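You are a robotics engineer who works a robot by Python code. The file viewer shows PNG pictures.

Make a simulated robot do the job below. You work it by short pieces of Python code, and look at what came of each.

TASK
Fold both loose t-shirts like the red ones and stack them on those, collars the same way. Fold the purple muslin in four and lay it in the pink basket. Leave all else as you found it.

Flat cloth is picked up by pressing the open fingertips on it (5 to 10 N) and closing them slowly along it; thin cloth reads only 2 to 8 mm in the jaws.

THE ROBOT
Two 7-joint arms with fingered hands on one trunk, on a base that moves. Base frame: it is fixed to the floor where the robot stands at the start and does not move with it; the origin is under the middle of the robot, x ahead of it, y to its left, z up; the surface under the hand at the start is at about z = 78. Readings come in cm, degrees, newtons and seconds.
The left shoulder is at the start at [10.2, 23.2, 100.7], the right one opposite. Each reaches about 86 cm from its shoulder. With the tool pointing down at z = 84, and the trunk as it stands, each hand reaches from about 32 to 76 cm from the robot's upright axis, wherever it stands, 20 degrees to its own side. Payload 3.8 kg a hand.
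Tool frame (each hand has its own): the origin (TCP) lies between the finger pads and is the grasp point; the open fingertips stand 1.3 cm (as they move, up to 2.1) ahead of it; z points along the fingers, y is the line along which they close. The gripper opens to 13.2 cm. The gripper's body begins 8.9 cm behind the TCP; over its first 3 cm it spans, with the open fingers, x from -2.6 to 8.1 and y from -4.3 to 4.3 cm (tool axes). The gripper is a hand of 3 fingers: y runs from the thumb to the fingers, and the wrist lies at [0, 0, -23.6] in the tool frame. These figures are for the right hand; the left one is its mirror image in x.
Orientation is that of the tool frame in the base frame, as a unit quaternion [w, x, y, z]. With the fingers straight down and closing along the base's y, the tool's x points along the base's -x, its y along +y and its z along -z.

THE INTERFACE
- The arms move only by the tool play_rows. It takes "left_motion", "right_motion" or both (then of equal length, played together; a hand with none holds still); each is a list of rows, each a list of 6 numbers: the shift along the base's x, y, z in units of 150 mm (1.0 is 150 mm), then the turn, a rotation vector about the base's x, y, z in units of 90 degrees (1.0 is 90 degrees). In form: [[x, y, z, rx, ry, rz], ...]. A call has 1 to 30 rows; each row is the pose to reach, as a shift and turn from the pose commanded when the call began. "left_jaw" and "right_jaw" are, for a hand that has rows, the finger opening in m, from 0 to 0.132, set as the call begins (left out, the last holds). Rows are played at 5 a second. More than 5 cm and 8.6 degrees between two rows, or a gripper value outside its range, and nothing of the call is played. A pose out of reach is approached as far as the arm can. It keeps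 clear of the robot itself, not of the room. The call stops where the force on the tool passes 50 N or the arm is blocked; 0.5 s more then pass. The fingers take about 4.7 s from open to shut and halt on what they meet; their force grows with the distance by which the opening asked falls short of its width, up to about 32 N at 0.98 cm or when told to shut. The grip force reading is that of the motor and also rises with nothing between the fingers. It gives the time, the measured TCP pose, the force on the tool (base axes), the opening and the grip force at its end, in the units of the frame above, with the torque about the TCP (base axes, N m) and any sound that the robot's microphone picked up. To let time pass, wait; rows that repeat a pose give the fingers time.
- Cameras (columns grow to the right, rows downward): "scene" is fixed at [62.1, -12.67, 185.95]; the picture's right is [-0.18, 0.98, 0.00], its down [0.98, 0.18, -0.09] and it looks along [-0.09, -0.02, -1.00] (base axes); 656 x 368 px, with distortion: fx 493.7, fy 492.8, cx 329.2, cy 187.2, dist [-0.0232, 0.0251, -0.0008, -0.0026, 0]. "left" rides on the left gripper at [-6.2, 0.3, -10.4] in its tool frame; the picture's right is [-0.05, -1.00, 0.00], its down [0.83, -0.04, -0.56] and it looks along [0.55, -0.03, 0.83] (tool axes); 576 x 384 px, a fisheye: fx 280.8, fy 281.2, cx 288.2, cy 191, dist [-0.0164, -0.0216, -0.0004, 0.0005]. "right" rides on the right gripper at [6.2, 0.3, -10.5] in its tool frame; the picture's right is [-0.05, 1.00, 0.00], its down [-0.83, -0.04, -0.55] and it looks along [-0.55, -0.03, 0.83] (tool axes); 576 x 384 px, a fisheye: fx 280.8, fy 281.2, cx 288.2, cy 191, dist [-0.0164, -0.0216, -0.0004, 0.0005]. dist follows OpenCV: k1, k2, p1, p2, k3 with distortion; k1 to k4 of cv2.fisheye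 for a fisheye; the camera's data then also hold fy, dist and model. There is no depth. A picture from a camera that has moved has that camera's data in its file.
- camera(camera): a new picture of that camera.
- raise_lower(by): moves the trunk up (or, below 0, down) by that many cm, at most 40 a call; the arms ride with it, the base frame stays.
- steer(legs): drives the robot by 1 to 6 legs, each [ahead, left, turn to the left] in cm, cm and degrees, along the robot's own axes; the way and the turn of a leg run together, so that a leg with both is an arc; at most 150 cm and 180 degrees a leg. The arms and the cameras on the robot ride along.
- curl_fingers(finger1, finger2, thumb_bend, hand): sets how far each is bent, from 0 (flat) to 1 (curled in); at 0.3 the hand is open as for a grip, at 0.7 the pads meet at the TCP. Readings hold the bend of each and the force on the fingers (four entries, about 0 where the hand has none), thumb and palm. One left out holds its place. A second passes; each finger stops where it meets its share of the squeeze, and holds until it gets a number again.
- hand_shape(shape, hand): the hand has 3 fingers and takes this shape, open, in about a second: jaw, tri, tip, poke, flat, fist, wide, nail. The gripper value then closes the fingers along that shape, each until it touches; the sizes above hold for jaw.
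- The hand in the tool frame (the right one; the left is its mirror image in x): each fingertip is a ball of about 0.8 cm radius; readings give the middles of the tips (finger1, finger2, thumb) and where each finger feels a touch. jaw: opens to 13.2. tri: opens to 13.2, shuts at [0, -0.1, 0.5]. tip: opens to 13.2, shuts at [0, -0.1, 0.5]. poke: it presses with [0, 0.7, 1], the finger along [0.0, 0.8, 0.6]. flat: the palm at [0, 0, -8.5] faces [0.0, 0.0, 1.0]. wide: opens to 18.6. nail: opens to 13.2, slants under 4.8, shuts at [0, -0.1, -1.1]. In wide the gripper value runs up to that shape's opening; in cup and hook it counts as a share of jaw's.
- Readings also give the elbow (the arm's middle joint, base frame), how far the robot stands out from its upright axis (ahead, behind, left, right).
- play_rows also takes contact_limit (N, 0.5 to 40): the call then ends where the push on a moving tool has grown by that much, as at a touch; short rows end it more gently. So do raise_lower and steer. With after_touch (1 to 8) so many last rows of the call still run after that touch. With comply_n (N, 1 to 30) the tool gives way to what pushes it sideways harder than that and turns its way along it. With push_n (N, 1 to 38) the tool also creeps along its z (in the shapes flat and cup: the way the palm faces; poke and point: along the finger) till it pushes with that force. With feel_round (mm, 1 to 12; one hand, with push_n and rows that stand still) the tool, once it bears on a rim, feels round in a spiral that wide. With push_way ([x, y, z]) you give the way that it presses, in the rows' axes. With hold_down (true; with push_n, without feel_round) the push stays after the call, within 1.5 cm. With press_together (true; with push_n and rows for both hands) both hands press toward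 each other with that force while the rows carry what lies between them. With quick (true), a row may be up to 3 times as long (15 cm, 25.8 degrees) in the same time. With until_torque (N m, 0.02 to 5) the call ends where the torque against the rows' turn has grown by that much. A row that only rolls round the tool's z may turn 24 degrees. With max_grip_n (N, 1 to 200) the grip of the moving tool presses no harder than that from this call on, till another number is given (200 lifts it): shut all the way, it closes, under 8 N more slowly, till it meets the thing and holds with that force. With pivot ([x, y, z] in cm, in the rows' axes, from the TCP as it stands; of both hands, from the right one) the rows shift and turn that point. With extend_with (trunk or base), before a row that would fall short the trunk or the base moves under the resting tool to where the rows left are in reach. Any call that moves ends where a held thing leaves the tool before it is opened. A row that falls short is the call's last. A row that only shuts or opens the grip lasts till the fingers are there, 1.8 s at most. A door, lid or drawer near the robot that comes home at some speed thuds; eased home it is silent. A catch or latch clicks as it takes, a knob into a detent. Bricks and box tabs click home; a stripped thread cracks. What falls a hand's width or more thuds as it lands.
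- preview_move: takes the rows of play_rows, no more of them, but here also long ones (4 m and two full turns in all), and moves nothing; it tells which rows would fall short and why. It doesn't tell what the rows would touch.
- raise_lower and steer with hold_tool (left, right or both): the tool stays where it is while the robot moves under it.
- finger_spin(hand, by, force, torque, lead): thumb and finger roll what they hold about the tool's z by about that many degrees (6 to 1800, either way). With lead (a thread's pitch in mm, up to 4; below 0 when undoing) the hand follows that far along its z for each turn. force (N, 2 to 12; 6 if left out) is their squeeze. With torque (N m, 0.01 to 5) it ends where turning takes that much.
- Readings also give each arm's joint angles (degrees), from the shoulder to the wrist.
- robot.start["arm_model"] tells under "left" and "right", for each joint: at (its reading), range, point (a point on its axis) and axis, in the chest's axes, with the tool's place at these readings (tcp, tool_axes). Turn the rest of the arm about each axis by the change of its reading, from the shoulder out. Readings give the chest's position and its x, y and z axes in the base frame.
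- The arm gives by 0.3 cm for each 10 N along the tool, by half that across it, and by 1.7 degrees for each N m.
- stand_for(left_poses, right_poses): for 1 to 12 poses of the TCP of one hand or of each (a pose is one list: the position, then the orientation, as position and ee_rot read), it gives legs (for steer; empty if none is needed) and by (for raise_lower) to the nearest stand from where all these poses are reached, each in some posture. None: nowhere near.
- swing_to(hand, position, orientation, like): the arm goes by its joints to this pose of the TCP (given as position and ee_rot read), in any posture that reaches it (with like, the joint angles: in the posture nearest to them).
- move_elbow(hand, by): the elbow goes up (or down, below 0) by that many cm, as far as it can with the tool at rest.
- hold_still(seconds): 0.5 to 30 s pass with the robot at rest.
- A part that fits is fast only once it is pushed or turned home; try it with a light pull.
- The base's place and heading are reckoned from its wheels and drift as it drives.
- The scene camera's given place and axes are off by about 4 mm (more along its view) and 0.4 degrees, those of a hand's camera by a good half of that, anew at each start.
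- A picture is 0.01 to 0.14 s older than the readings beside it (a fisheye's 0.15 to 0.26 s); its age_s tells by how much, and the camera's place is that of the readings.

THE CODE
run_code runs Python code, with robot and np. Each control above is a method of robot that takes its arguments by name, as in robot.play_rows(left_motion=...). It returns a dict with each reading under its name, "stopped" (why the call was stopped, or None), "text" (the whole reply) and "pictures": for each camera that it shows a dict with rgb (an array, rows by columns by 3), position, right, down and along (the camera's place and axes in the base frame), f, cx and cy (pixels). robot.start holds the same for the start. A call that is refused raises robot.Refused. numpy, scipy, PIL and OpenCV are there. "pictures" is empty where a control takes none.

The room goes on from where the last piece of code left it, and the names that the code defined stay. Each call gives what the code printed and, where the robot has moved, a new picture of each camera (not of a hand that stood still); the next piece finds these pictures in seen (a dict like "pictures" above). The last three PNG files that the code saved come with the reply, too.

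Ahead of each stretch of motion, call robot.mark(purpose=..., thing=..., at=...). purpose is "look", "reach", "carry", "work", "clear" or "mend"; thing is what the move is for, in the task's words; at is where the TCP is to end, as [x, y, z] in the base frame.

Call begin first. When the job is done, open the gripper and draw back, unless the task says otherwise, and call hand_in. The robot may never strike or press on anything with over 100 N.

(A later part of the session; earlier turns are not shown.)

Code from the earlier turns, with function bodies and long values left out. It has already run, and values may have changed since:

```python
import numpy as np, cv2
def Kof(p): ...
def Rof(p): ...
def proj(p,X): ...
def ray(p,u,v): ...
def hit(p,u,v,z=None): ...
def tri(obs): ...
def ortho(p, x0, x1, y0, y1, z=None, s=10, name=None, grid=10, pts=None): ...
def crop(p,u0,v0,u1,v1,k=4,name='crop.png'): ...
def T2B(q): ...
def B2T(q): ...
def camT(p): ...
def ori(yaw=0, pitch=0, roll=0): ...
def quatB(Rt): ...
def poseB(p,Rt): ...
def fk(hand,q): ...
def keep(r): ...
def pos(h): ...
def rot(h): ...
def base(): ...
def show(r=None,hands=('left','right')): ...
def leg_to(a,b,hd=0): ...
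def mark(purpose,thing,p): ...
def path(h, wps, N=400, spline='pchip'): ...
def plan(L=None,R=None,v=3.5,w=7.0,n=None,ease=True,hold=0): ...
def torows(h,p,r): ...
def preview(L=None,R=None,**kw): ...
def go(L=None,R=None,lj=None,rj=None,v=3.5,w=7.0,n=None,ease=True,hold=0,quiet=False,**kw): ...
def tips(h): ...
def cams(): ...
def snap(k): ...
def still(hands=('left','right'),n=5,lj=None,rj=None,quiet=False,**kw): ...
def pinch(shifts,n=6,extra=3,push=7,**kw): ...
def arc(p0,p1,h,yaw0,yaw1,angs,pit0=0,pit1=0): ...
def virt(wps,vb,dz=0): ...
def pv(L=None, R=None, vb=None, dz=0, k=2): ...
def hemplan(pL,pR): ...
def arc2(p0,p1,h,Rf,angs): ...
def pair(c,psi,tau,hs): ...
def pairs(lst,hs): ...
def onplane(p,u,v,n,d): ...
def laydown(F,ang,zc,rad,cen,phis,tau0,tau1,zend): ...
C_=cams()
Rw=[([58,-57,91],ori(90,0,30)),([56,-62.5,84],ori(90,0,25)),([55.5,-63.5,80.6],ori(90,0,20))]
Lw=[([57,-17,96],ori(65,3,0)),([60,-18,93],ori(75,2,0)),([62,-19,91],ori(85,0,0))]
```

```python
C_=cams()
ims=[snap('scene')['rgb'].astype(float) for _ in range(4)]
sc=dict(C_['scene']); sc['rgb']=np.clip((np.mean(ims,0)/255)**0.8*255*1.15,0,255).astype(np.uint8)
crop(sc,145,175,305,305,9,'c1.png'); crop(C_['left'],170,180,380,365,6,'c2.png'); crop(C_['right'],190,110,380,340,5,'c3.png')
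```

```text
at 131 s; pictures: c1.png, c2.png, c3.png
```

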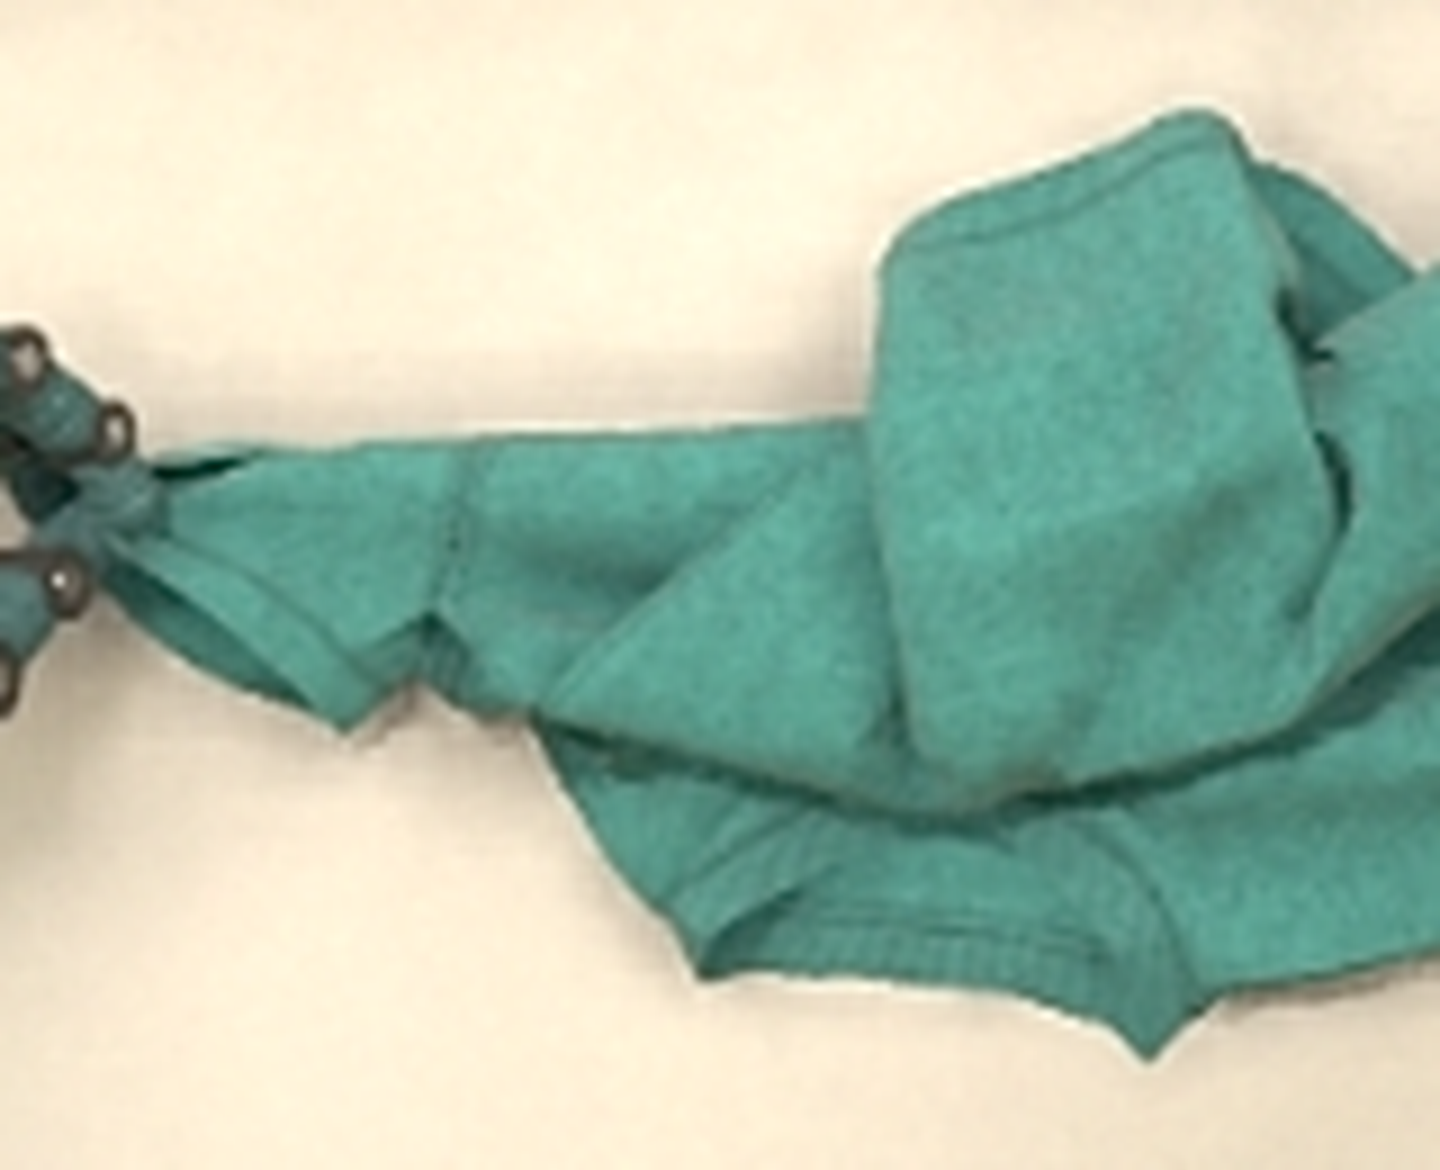

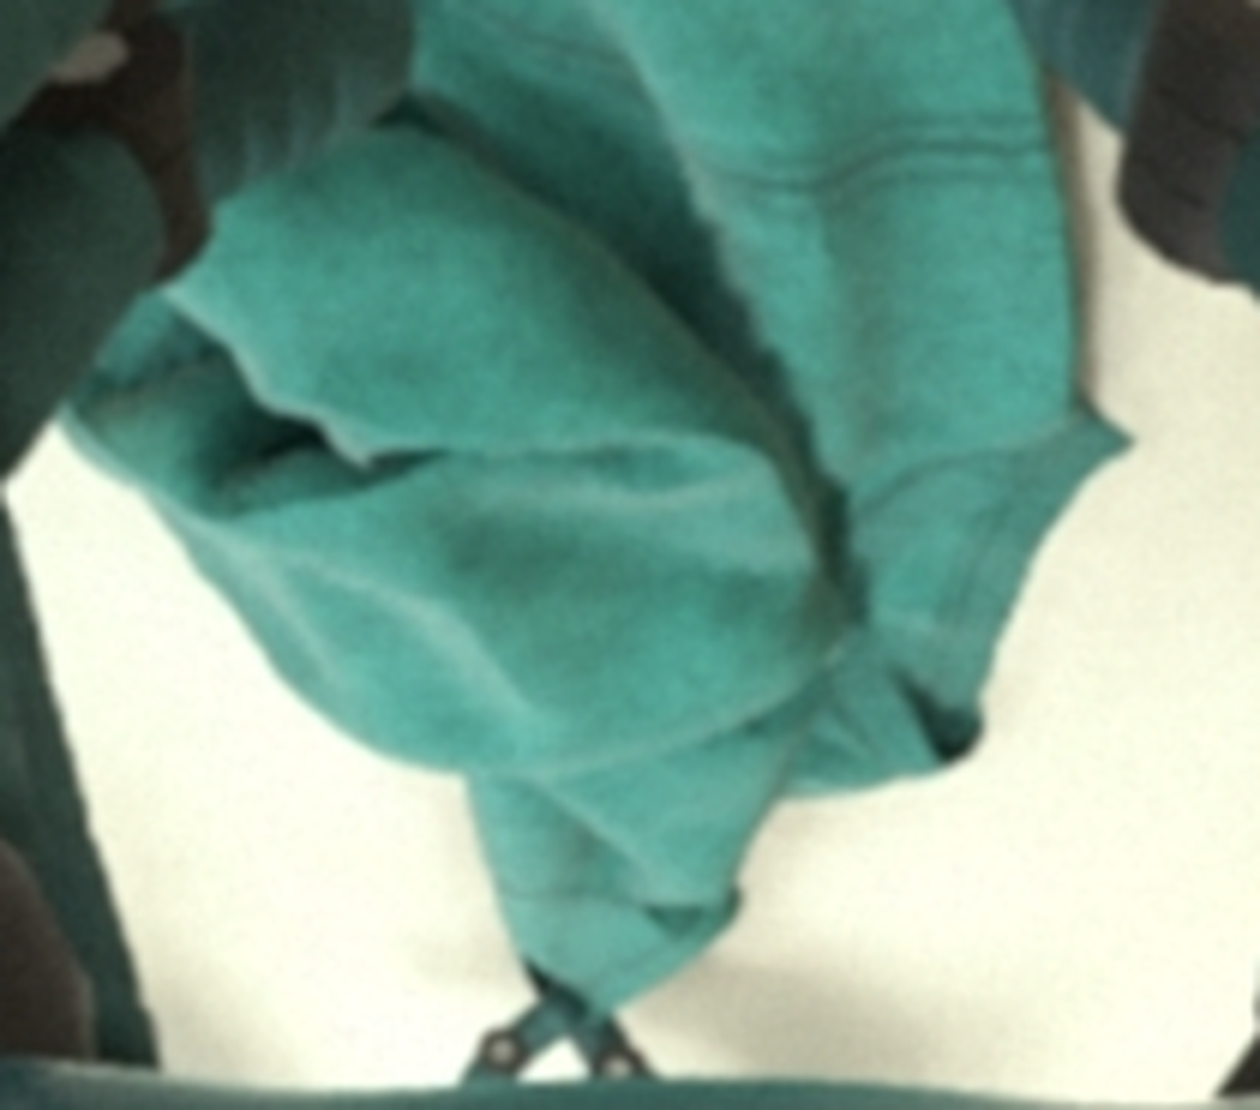

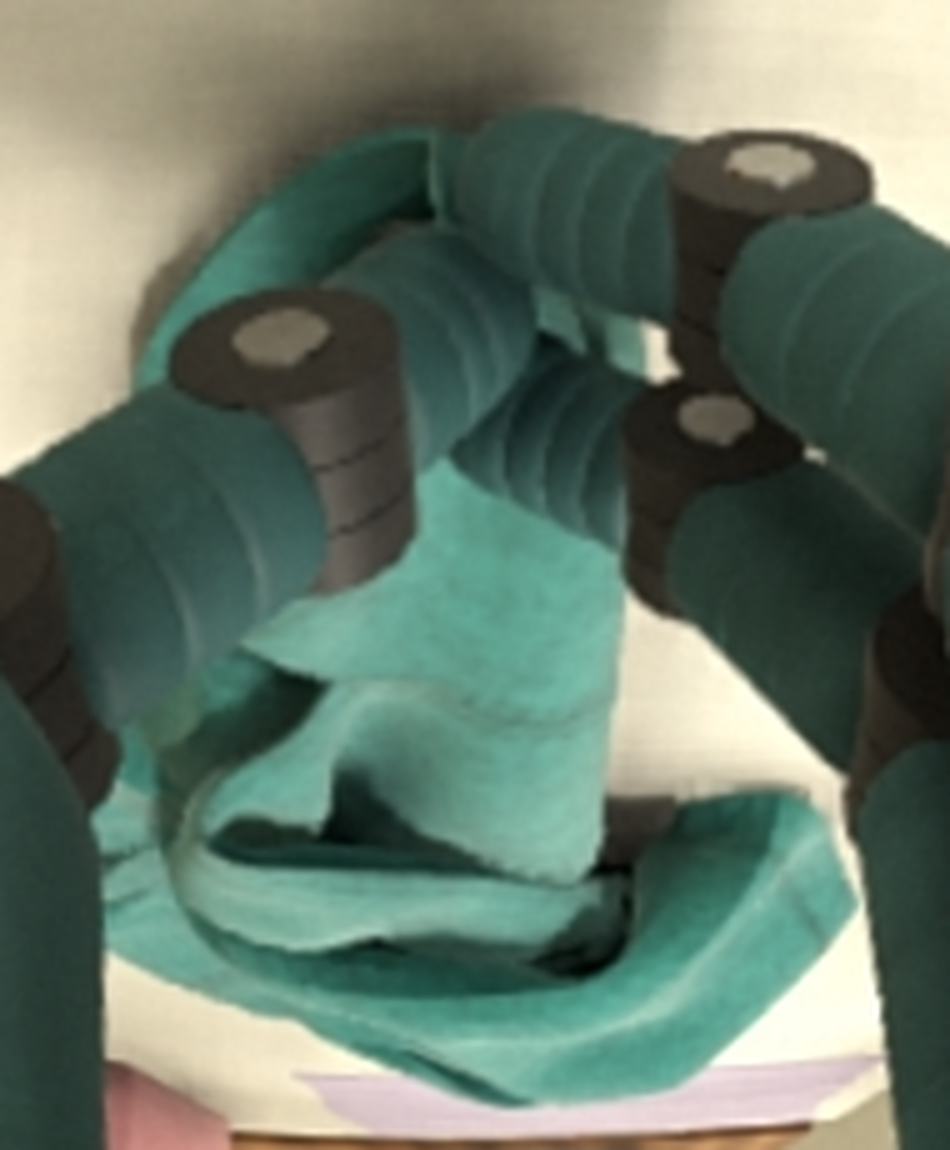

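```python
ortho(C_['left'],48,76,-38,-10,z=78.3,s=32,name='o_left.png',grid=5)
print(hit(C_['left'],266,99,78.3).round(1), hit(C_['left'],359,253,78.3).round(1), hit(C_['scene'],273,292.5,78.3).round(1))
```

```text
[ 60.1 -18.8  78.3] [ 69.8 -37.5  78.3] [ 70.4 -38.8  78.3]
at 131 s; pictures: o_left.png
```

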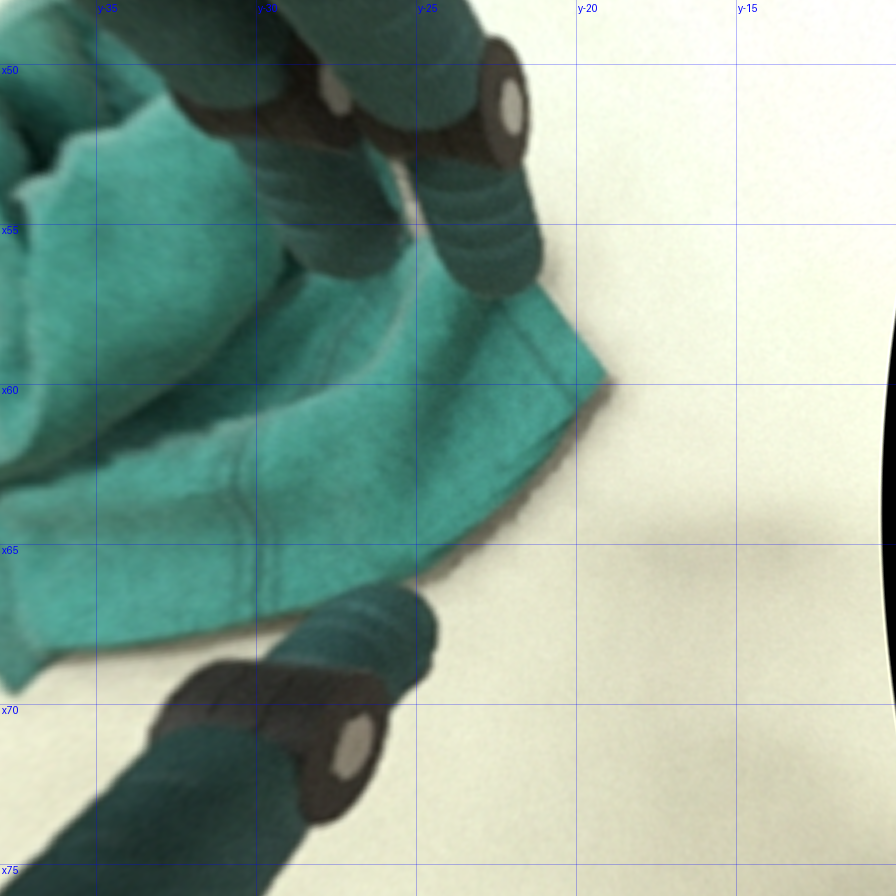

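```python
mark('reach','teal t-shirt',[59.5,-21.6,79.4])
go(L=[([60,-21,84],ori(115)),([59.5,-21.65,80.1],ori(120))],lj=3.4,v=3,quiet=True)
still(hands=('left',),n=6,push_n=7)
r=pinch({'left':0.8*rot('left')[:,1]*[1,1,0]},n=5,extra=3,push=7)
crop(snap('left'),190,70,410,290,5,'c1.png')
```

```text
t 134.3 stopped: None base [ 14.8 -35.6   0.5] chest [ 24.  -31.1 113.9]
  left [ 59.49 -21.68  79.24] z-axis [-0. -0. -1.] y-axis [-0.87 -0.5   0.  ] F [-0.9  0.3  6.6] open 3.46 grip 0.0 q [76.9, 51.9, -65.3, 107.2, -106.6, 87.1, 100.1] elb [ 47.   5. 105.]
t 136.4 stopped: None base [ 14.8 -35.6   0.5] chest [ 24.1 -31.1 113.8]
  left [ 58.76 -22.09  79.24] z-axis [-0. -0. -1.] y-axis [-0.87 -0.5   0.  ] F [-0.3 -0.9  5.4] open 0.0 grip 32.2 q [76.7, 51.7, -65.4, 108.7, -107.0, 87.4, 101.8] elb [ 47.   5. 105.]
left [[-1.14, 0.7, 0.61], [1.23, 0.76, 0.45], [0.04, -0.56, 0.49]] [0.0, 0.0, 0.1, 0.0, 0.1, 0.0]
at 137 s; pictures: scene, left, c1.png
```

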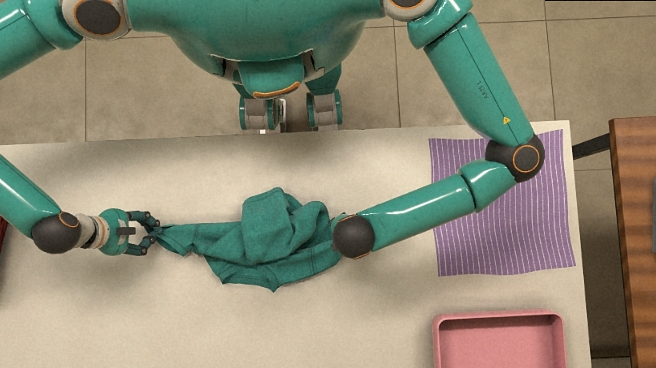

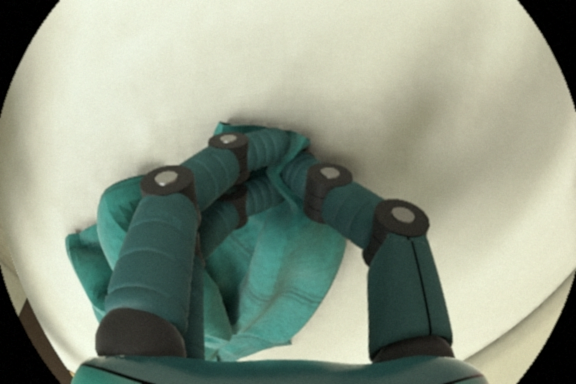

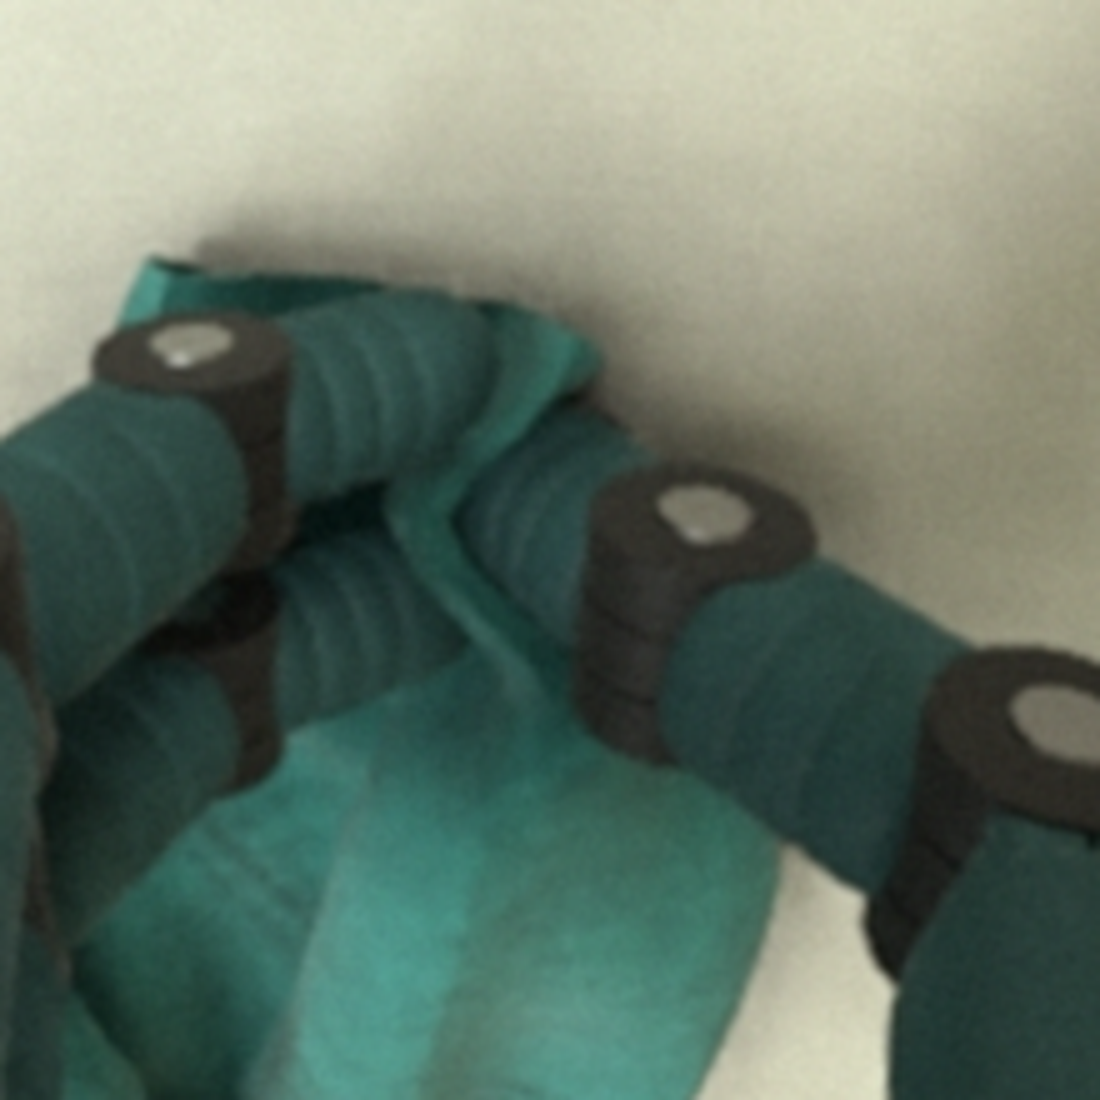

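```python
Lw=[([62,-22,86],ori(115,8,-5)),([68,-22,98],ori(105,22,-12)),([72,-21.8,110],ori(98,36,-18)),([74,-21.5,119],ori(95,45,-20))]
Rw=[([60,-63.5,86],ori(90,6,20)),([67.5,-64,98],ori(88,20,20)),([72,-65,110],ori(86,34,20)),([74,-65.5,119],ori(85,45,20))]
x=pv(Lw,Rw)
if 'fall short' not in x['text']:
    mark('work','teal t-shirt',[74,-65.5,119])
    go(Lw,Rw,v=3,hold=3)
```

```text
None | every row is in reach
t 143.0 stopped: None base [ 14.8 -35.6   0.5] chest [ 24.1 -31.1 113.9]
  left [ 74.09 -21.44 118.8 ] z-axis [ 0.71 -0.24 -0.66] y-axis [-0.7  -0.32 -0.64] F [ 0.2 -0.4  0.2] open 0.0 grip 31.8 q [101.3, 66.2, -42.9, 107.8, -108.5, 82.8, 77.1] elb [ 46.   8. 120.]
  right [ 74.03 -65.51 118.99] z-axis [ 0.71  0.24 -0.67] y-axis [-0.71  0.32 -0.63] F [ 0.   0.  -0.6] open 0.0 grip 14.2 q [85.3, 85.8, -30.5, 102.9, 86.0, -74.6, -124.8] elb [ 37. -87. 120.]
at 143 s; pictures: scene, right, left
```

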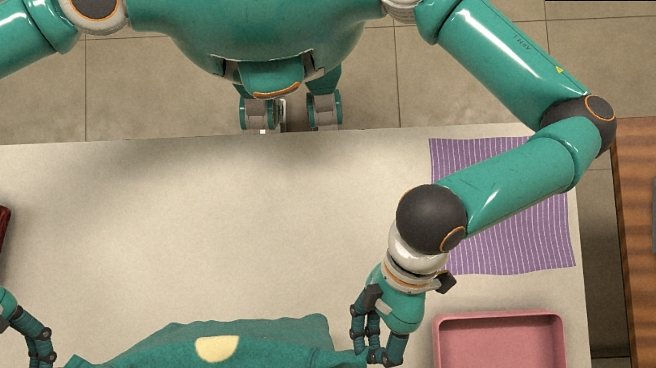

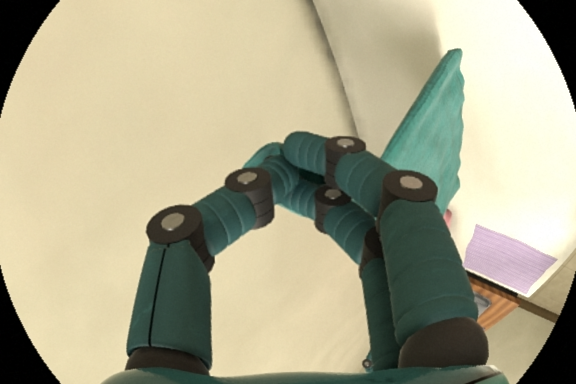

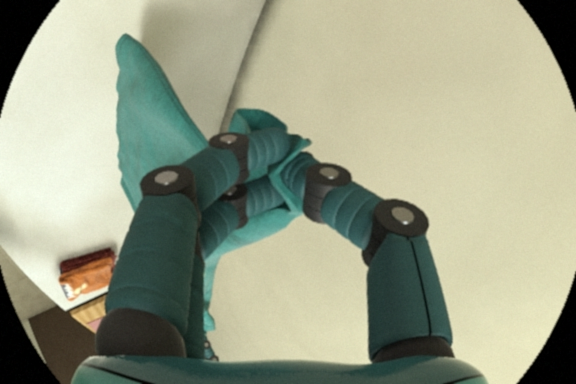

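```python
C_=cams()
crop(C_['scene'],30,290,400,368,4,'c1.png'); crop(C_['left'],100,20,330,370,3,'c2.png'); crop(C_['right'],230,30,480,380,3,'c3.png')
print('L hem corner',tri([(C_['left'],126,35),(C_['scene'],325,316)]).round(1))
for z in (80,84,88): print(z,'R',hit(C_['right'],458,50,z).round(1),'L',hit(C_['left'],126,35,z).round(1),'scene',hit(C_['scene'],325,316,z).round(1),hit(C_['scene'],170,324,z).round(1))
```

```text
L hem corner [ 74.7 -27.5  87.9]
80 R [ 75.8 -53.8  80. ] L [ 77.2 -30.6  80. ] scene [ 75.6 -27.8  80. ] [ 75.8 -60.5  80. ]
84 R [ 74.9 -55.6  84. ] L [ 76.2 -29.   84. ] scene [ 74.9 -27.7  84. ] [ 75.1 -59.2  84. ]
88 R [ 74.  -57.4  88. ] L [ 75.1 -27.4  88. ] scene [ 74.2 -27.7  88. ] [ 74.4 -57.9  88. ]
at 143 s; pictures: c1.png, c2.png, c3.png
```

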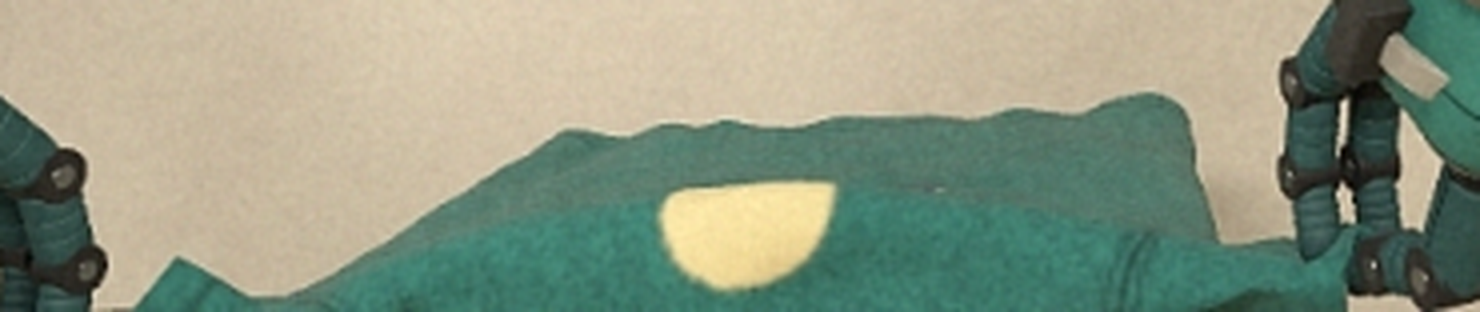

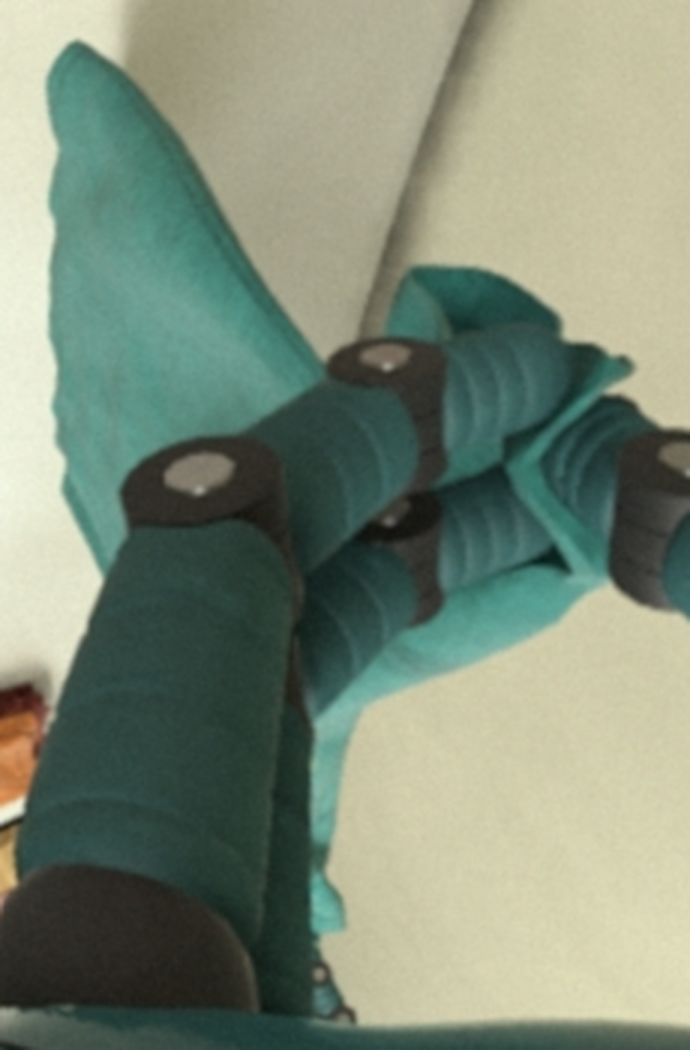

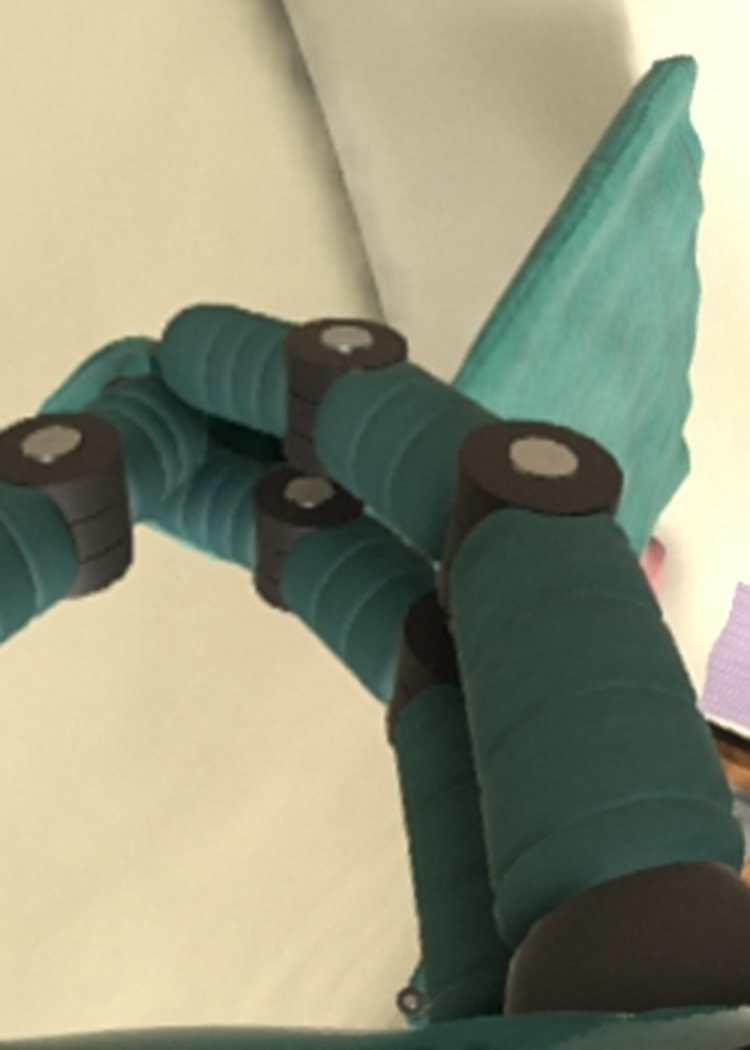

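```python
def sym(a,z,pit,ro,yl=95,yr=85,bc=-43.5,hs=22.2):
    return ([a,bc+hs,z],ori(yl,pit,-ro)),([a,bc-hs,z],ori(yr,pit,ro))
W=[sym(62,115,36,20),sym(52,109.5,24,20),sym(62,103,24,20),sym(72,97.5,26,20),sym(77.5,93.5,26,20),sym(72,89,18,18),sym(66.5,83.5,8,16),sym(64.5,80.8,0,15,hs=21.8)]
Lw=[w[0] for w in W]; Rw=[w[1] for w in W]
x=pv(Lw,Rw)
if 'fall short' not in x['text']:
    mark('work','teal t-shirt',[64.5,-65.3,80.8])
    go(Lw[:5],Rw[:5],v=3)
```

```text
None | every row is in reach
t 149.3 stopped: None base [ 14.8 -35.6   0.5] chest [ 24.1 -31.  113.8]
  left [ 77.49 -21.27  93.49] z-axis [ 0.43 -0.31 -0.85] y-axis [-0.9  -0.23 -0.38] F [ 0.2 -0.6 -0.3] open 0.0 grip 31.8 q [81.5, 57.8, -51.6, 94.5, -107.5, 67.7, 62.2] elb [ 47.   7. 110.]
  right [ 77.46 -65.65  93.52] z-axis [ 0.44  0.31 -0.84] y-axis [-0.9   0.23 -0.38] F [ 0.   0.1 -0.2] open 0.0 grip 14.8 q [71.2, 74.4, -44.9, 89.5, 88.2, -62.1, -140.9] elb [ 40. -85. 111.]
at 150 s; pictures: scene, right, left
```

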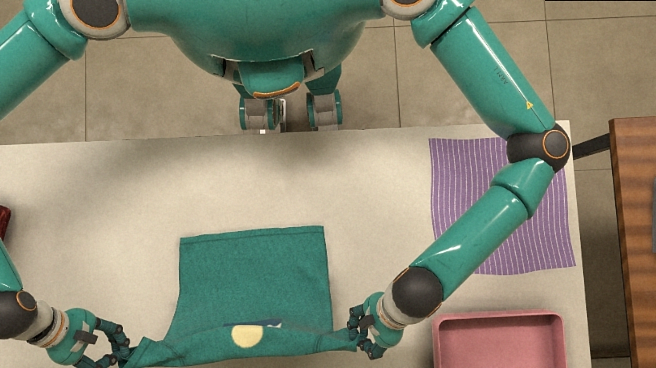

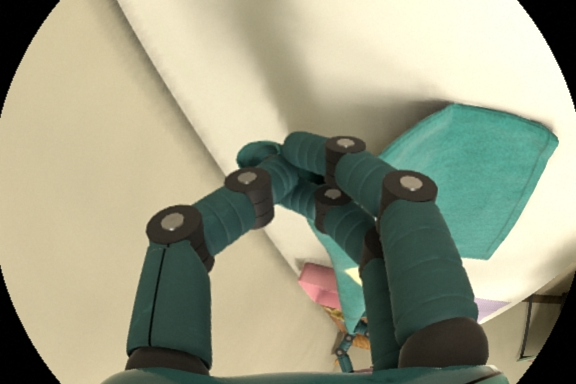

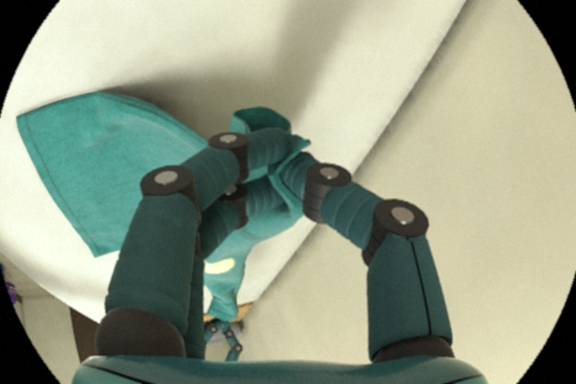

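```python
C_=cams()
ortho(C_['scene'],45,90,-75,-10,z=78.2,s=16,name='o_scene.png',grid=5)
crop(C_['left'],130,90,330,370,4,'c2.png'); crop(C_['right'],220,90,480,380,4,'c3.png')
for k in('left','right'):
    print(k,proj(C_[k],[[78,-38,79],[78,-49,79],[84,-38,82],[84,-49,82],[88,-43,90]]).round(0))
```

```text
left [[209. 170.]
 [205. 218.]
 [264. 184.]
 [249. 228.]
 [305. 254.]]
right [[371. 217.]
 [368. 169.]
 [328. 227.]
 [313. 182.]
 [274. 255.]]
at 150 s; pictures: o_scene.png, c2.png, c3.png
```

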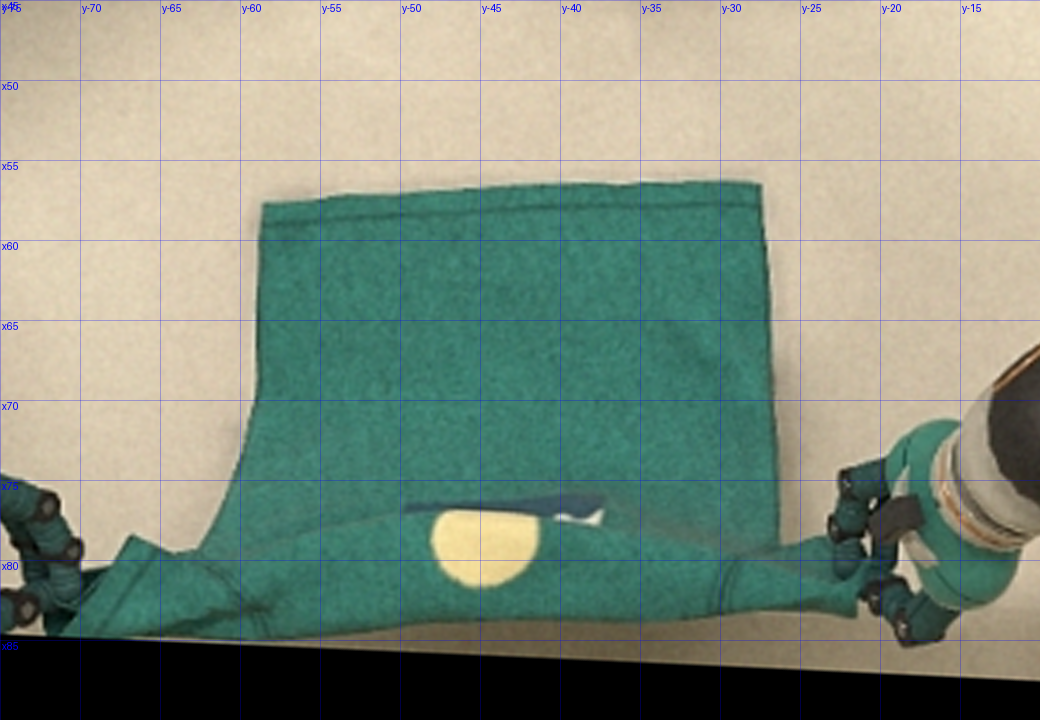

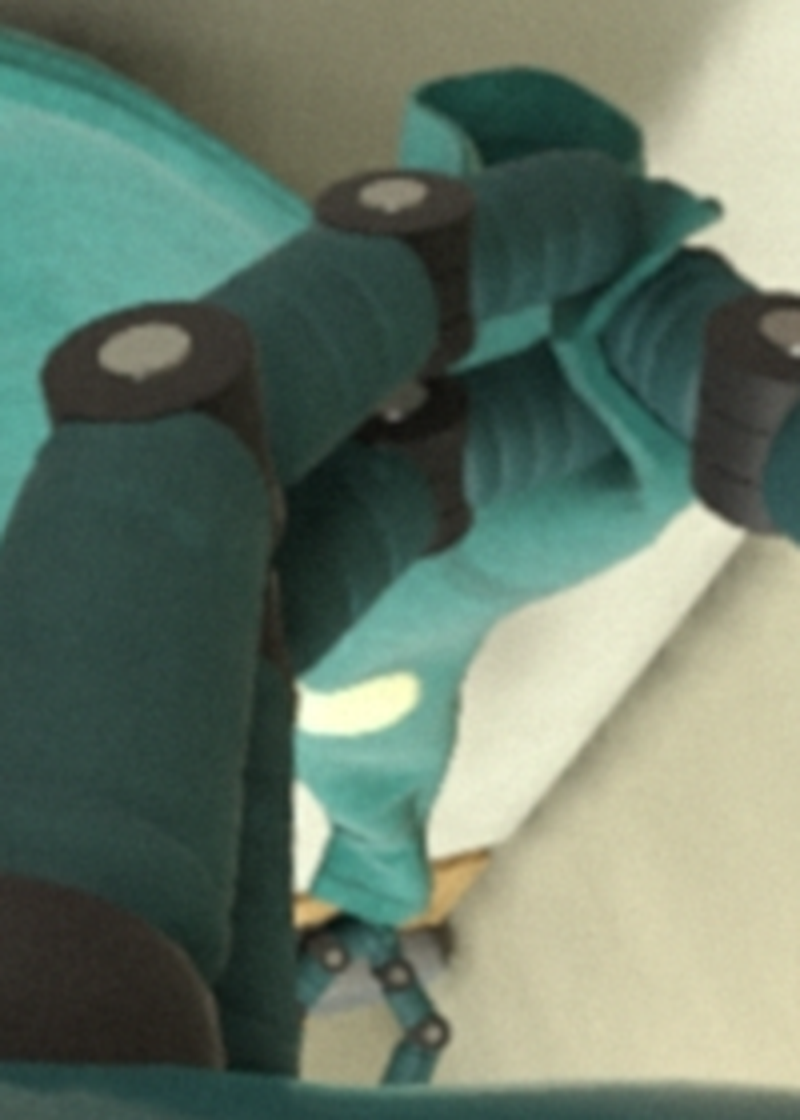

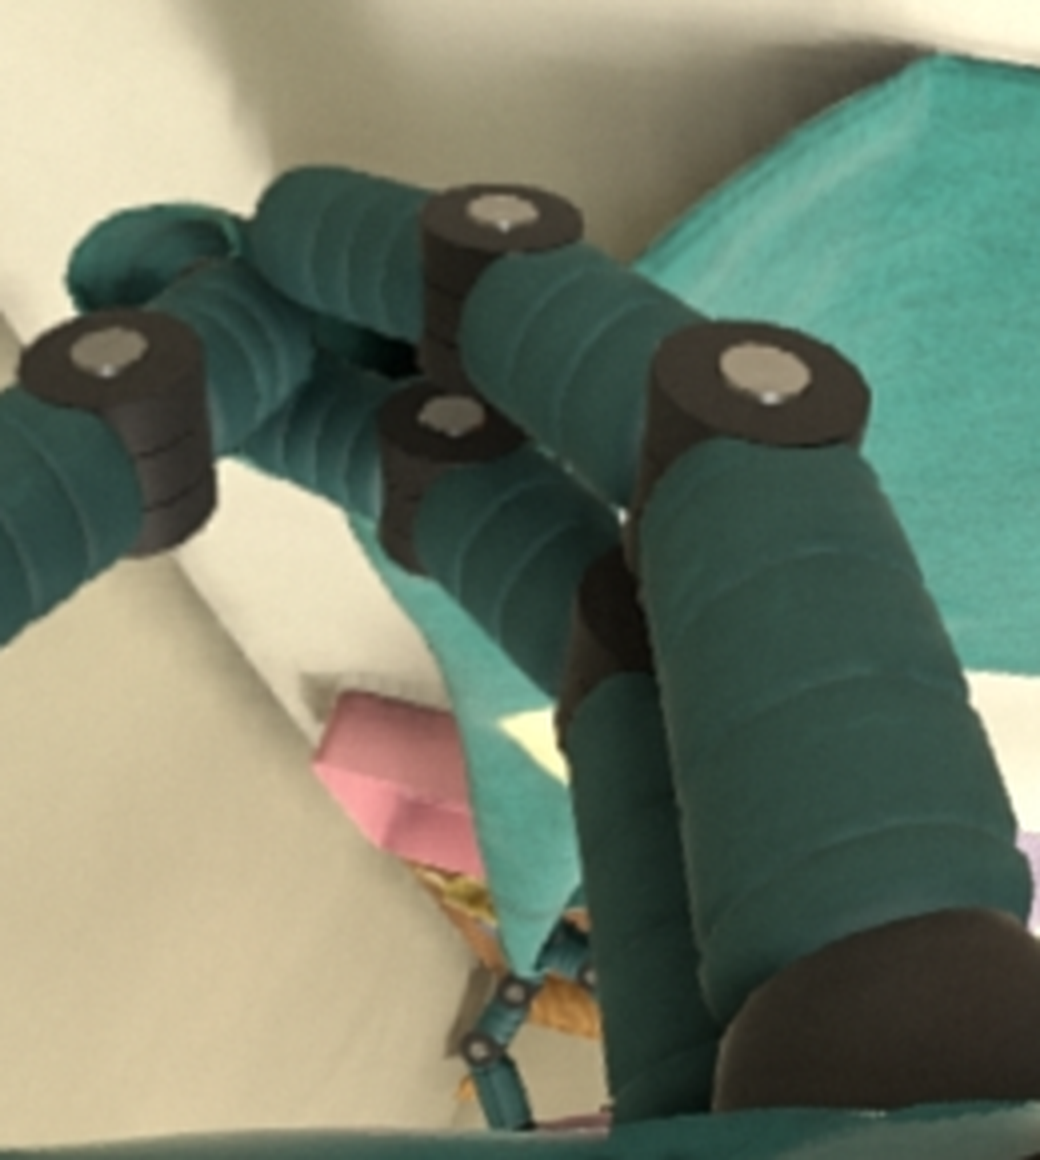

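```python
W=[sym(80.5,89.5,24,20),sym(80.5,86.5,20,18),sym(75.5,83.3,10,16),sym(70,80.8,0,15,hs=21.8)]
Lw=[w[0] for w in W]; Rw=[w[1] for w in W]
x=pv(Lw,Rw)
if 'fall short' not in x['text']:
    mark('work','teal t-shirt',[70,-65.3,80.8])
    go(Lw,Rw,v=2.2)
    ortho(snap('scene'),45,90,-75,-10,z=78.2,s=16,name='o_scene.png',grid=5)
```

```text
None | every row is in reach
t 153.1 stopped: None base [ 14.8 -35.6   0.5] chest [ 24.1 -31.  113.8]
  left [ 69.99 -21.73  80.85] z-axis [ 0.   -0.25 -0.97] y-axis [-1.   -0.09  0.02] F [0.4 0.  0.2] open 0.0 grip 31.7 q [77.6, 49.5, -57.6, 83.0, -95.8, 78.0, 51.0] elb [ 48.   4. 105.]
  right [ 70.08 -65.36  80.82] z-axis [ 0.    0.26 -0.97] y-axis [-1.    0.09  0.02] F [ 0.2  0.3 -0.2] open 0.0 grip 14.4 q [70.8, 65.6, -54.8, 79.1, 93.9, -76.4, -149.0] elb [ 43. -83. 108.]
at 153 s; pictures: scene, right, left, o_scene.png
```

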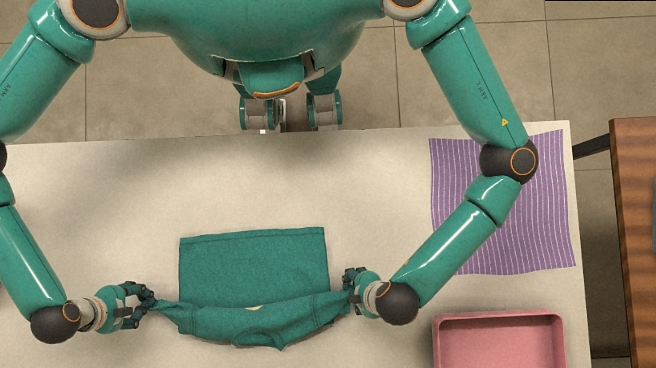

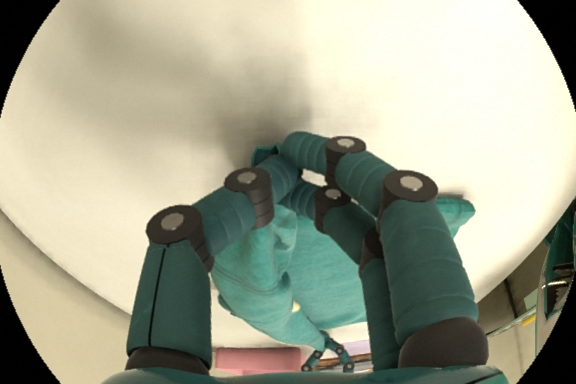

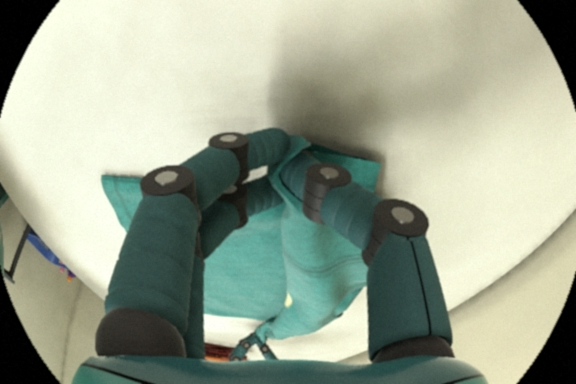

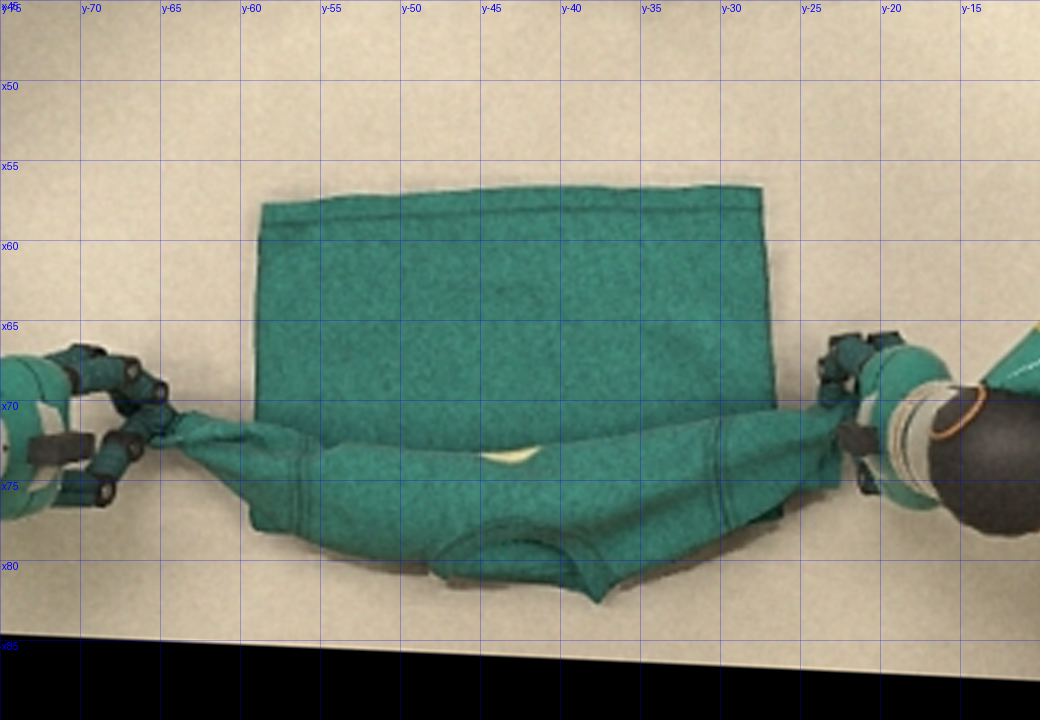

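```python
bc=-43.2
def hemsym(a,z,pit,ro,yl=0,yr=0,hs=13.3): return ([a,bc+hs,z],ori(yl,pit,-ro)),([a,bc-hs,z],ori(yr,pit,ro))
for yl,yr in((90,90),(-90,-90)):
  for a0 in(40,44):
    W=[hemsym(59,79.3,0,0,yl,yr),hemsym(56,100,0,15,yl,yr),hemsym(a0+4,118,0,45,yl,yr),hemsym(a0,124,0,55,yl,yr),hemsym(a0+14,117,0,45,yl,yr),hemsym(70,101,10,25,yl,yr),hemsym(82,82,18,5,yl,yr)]
    print(yl,a0); pv([w[0] for w in W],[w[1] for w in W],vb=[14.8,bc,0])
print('side folds, left side')
for vb in([22,bc,0],[23,bc+6,15],[23,bc+10,0]):
    pv(L=[([56,-25,90],ori(30)),([51.5,-21,79.3],ori(20)),([51.5,-35,88],ori(0)),([51.5,-48,81],ori(-20,0,15))],R=[([75,-45,90],ori(20)),([81,-30,79.3],ori(0)),([81,-34,83],ori(0)),([81,-38,80.5],ori(0,0,10))],vb=vb)
for vb in([22,bc,0],[23,bc-3,-15],[23,bc+10,-20]):
    pv(R=[([56,-45,90],ori(30)),([51.5,-21,79.3],ori(20)),([51.5,-35,88],ori(0)),([51.5,-48,81],ori(-20,0,15))],L=[([75,-25,90],ori(20)),([81,-30,79.3],ori(0)),([81,-34,83],ori(0)),([81,-38,80.5],ori(0,0,10))],vb=vb)
```

```text
90 40
[14.8, -43.2, 0] | every row is in reach
90 44
[14.8, -43.2, 0] | every row is in reach
-90 40
[14.8, -43.2, 0] | left hand would fall short: row 2, 3, 4, 5, 6, 7, 8, 9, 10, 11, 12, 13, 14 (row 2: joint 6, 7 at its end (1 is at the shoulder); short by 3.5 cm and 54.0 degrees; another posture of the arm reaches the last pose; with extend_with the robot looks for a place from which the rows are in reach)
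-90 44
[14.8, -43.2, 0] | left hand would fall short: row 2, 3, 4, 5, 6, 7, 8, 9, 10, 11, 12, 13, 14 (row 2: joint 6, 7 at its end (1 is at the shoulder); short by 3.5 cm and 54.0 degrees; another posture of the arm reaches the last pose; with extend_with the robot looks for a place from which the rows are in reach)
side folds, left side
[22, -43.2, 0] | right hand would fall short: row 4, 5, 6 (row 4: the arm is stretched; short by 3.8 cm and 4.0 degrees; another posture of the arm reaches the last pose; with extend_with the robot looks for a place from which the rows are in reach)
[23, -37.2, 15] | every row is in reach
[23, -33.2, 0] | left hand would fall short: row 8 (row 8: the arm would meet the other arm; short by 0.3 cm and 1.0 degrees; another posture of the arm reaches the last pose; with extend_with the robot looks for a place from which the rows are in reach)
[22, -43.2, 0] | every row is in reach
[23, -46.2, -15] | right hand would fall short: row 4 (row 4: joint 2 at its end (1 is at the shoulder); short by 2.0 cm and 1.0 degrees; another posture of the arm reaches the last pose; with extend_with the robot looks for a place from which the rows are in reach)
[23, -33.2, -20] | every row is in reach
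at 153 s; pictures: scene
```

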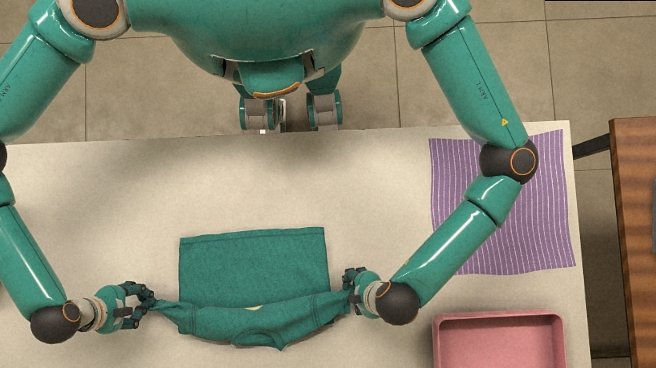

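```python
mark('clear','teal t-shirt',[68,-66,86])
go(L=[([70,-21,81.5],None)],R=[([70,-66,81.5],None)],lj=3.4,rj=3.4,n=5,ease=False,quiet=True)
mark('reach','teal t-shirt',[58.7,-55.6,79.4])
Lw=[([67,-21.5,87],ori(93,0,-10)),([60,-26.5,86],ori(90,0,-3)),([57.8,-28.8,82.3],ori(90))]
Rw=[([67,-65,87],ori(88,0,10)),([60.5,-58.5,86],ori(92,0,3)),([58.8,-55.7,82.3],ori(94))]
x=pv(Lw,Rw); go(Lw,Rw,v=3)
ortho(snap('scene'),45,90,-75,-10,z=78.2,s=16,name='o_scene.png',grid=5)
ortho(snap('left'),48,76,-42,-18,z=78.2,s=28,name='o_left.png',grid=5,pts=tips('left'))
ortho(snap('right'),48,76,-66,-42,z=78.2,s=28,name='o_right.png',grid=5,pts=tips('right'))
```

```text
None | every row is in reach
t 157.1 stopped: None base [ 14.8 -35.6   0.5] chest [ 24.1 -31.  113.8]
  left [ 57.77 -28.76  82.28] z-axis [ 0. -0. -1.] y-axis [-1.  0. -0.] F [ 0.1  0.2 -0.1] open 3.46 grip 0.2 q [84.0, 43.5, -67.3, 107.8, -104.4, 90.6, 80.2] elb [ 50.   0. 106.]
  right [ 58.83 -55.66  82.25] z-axis [ 0.  0. -1.] y-axis [-1.   -0.07 -0.  ] F [-0.2 -0.1  0.1] open 3.43 grip 0.0 q [75.3, 64.1, -62.1, 113.8, 78.2, -86.1, -118.4] elb [ 44. -82. 108.]
at 157 s; pictures: scene, right, left, o_scene.png, o_left.png, o_right.png
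```

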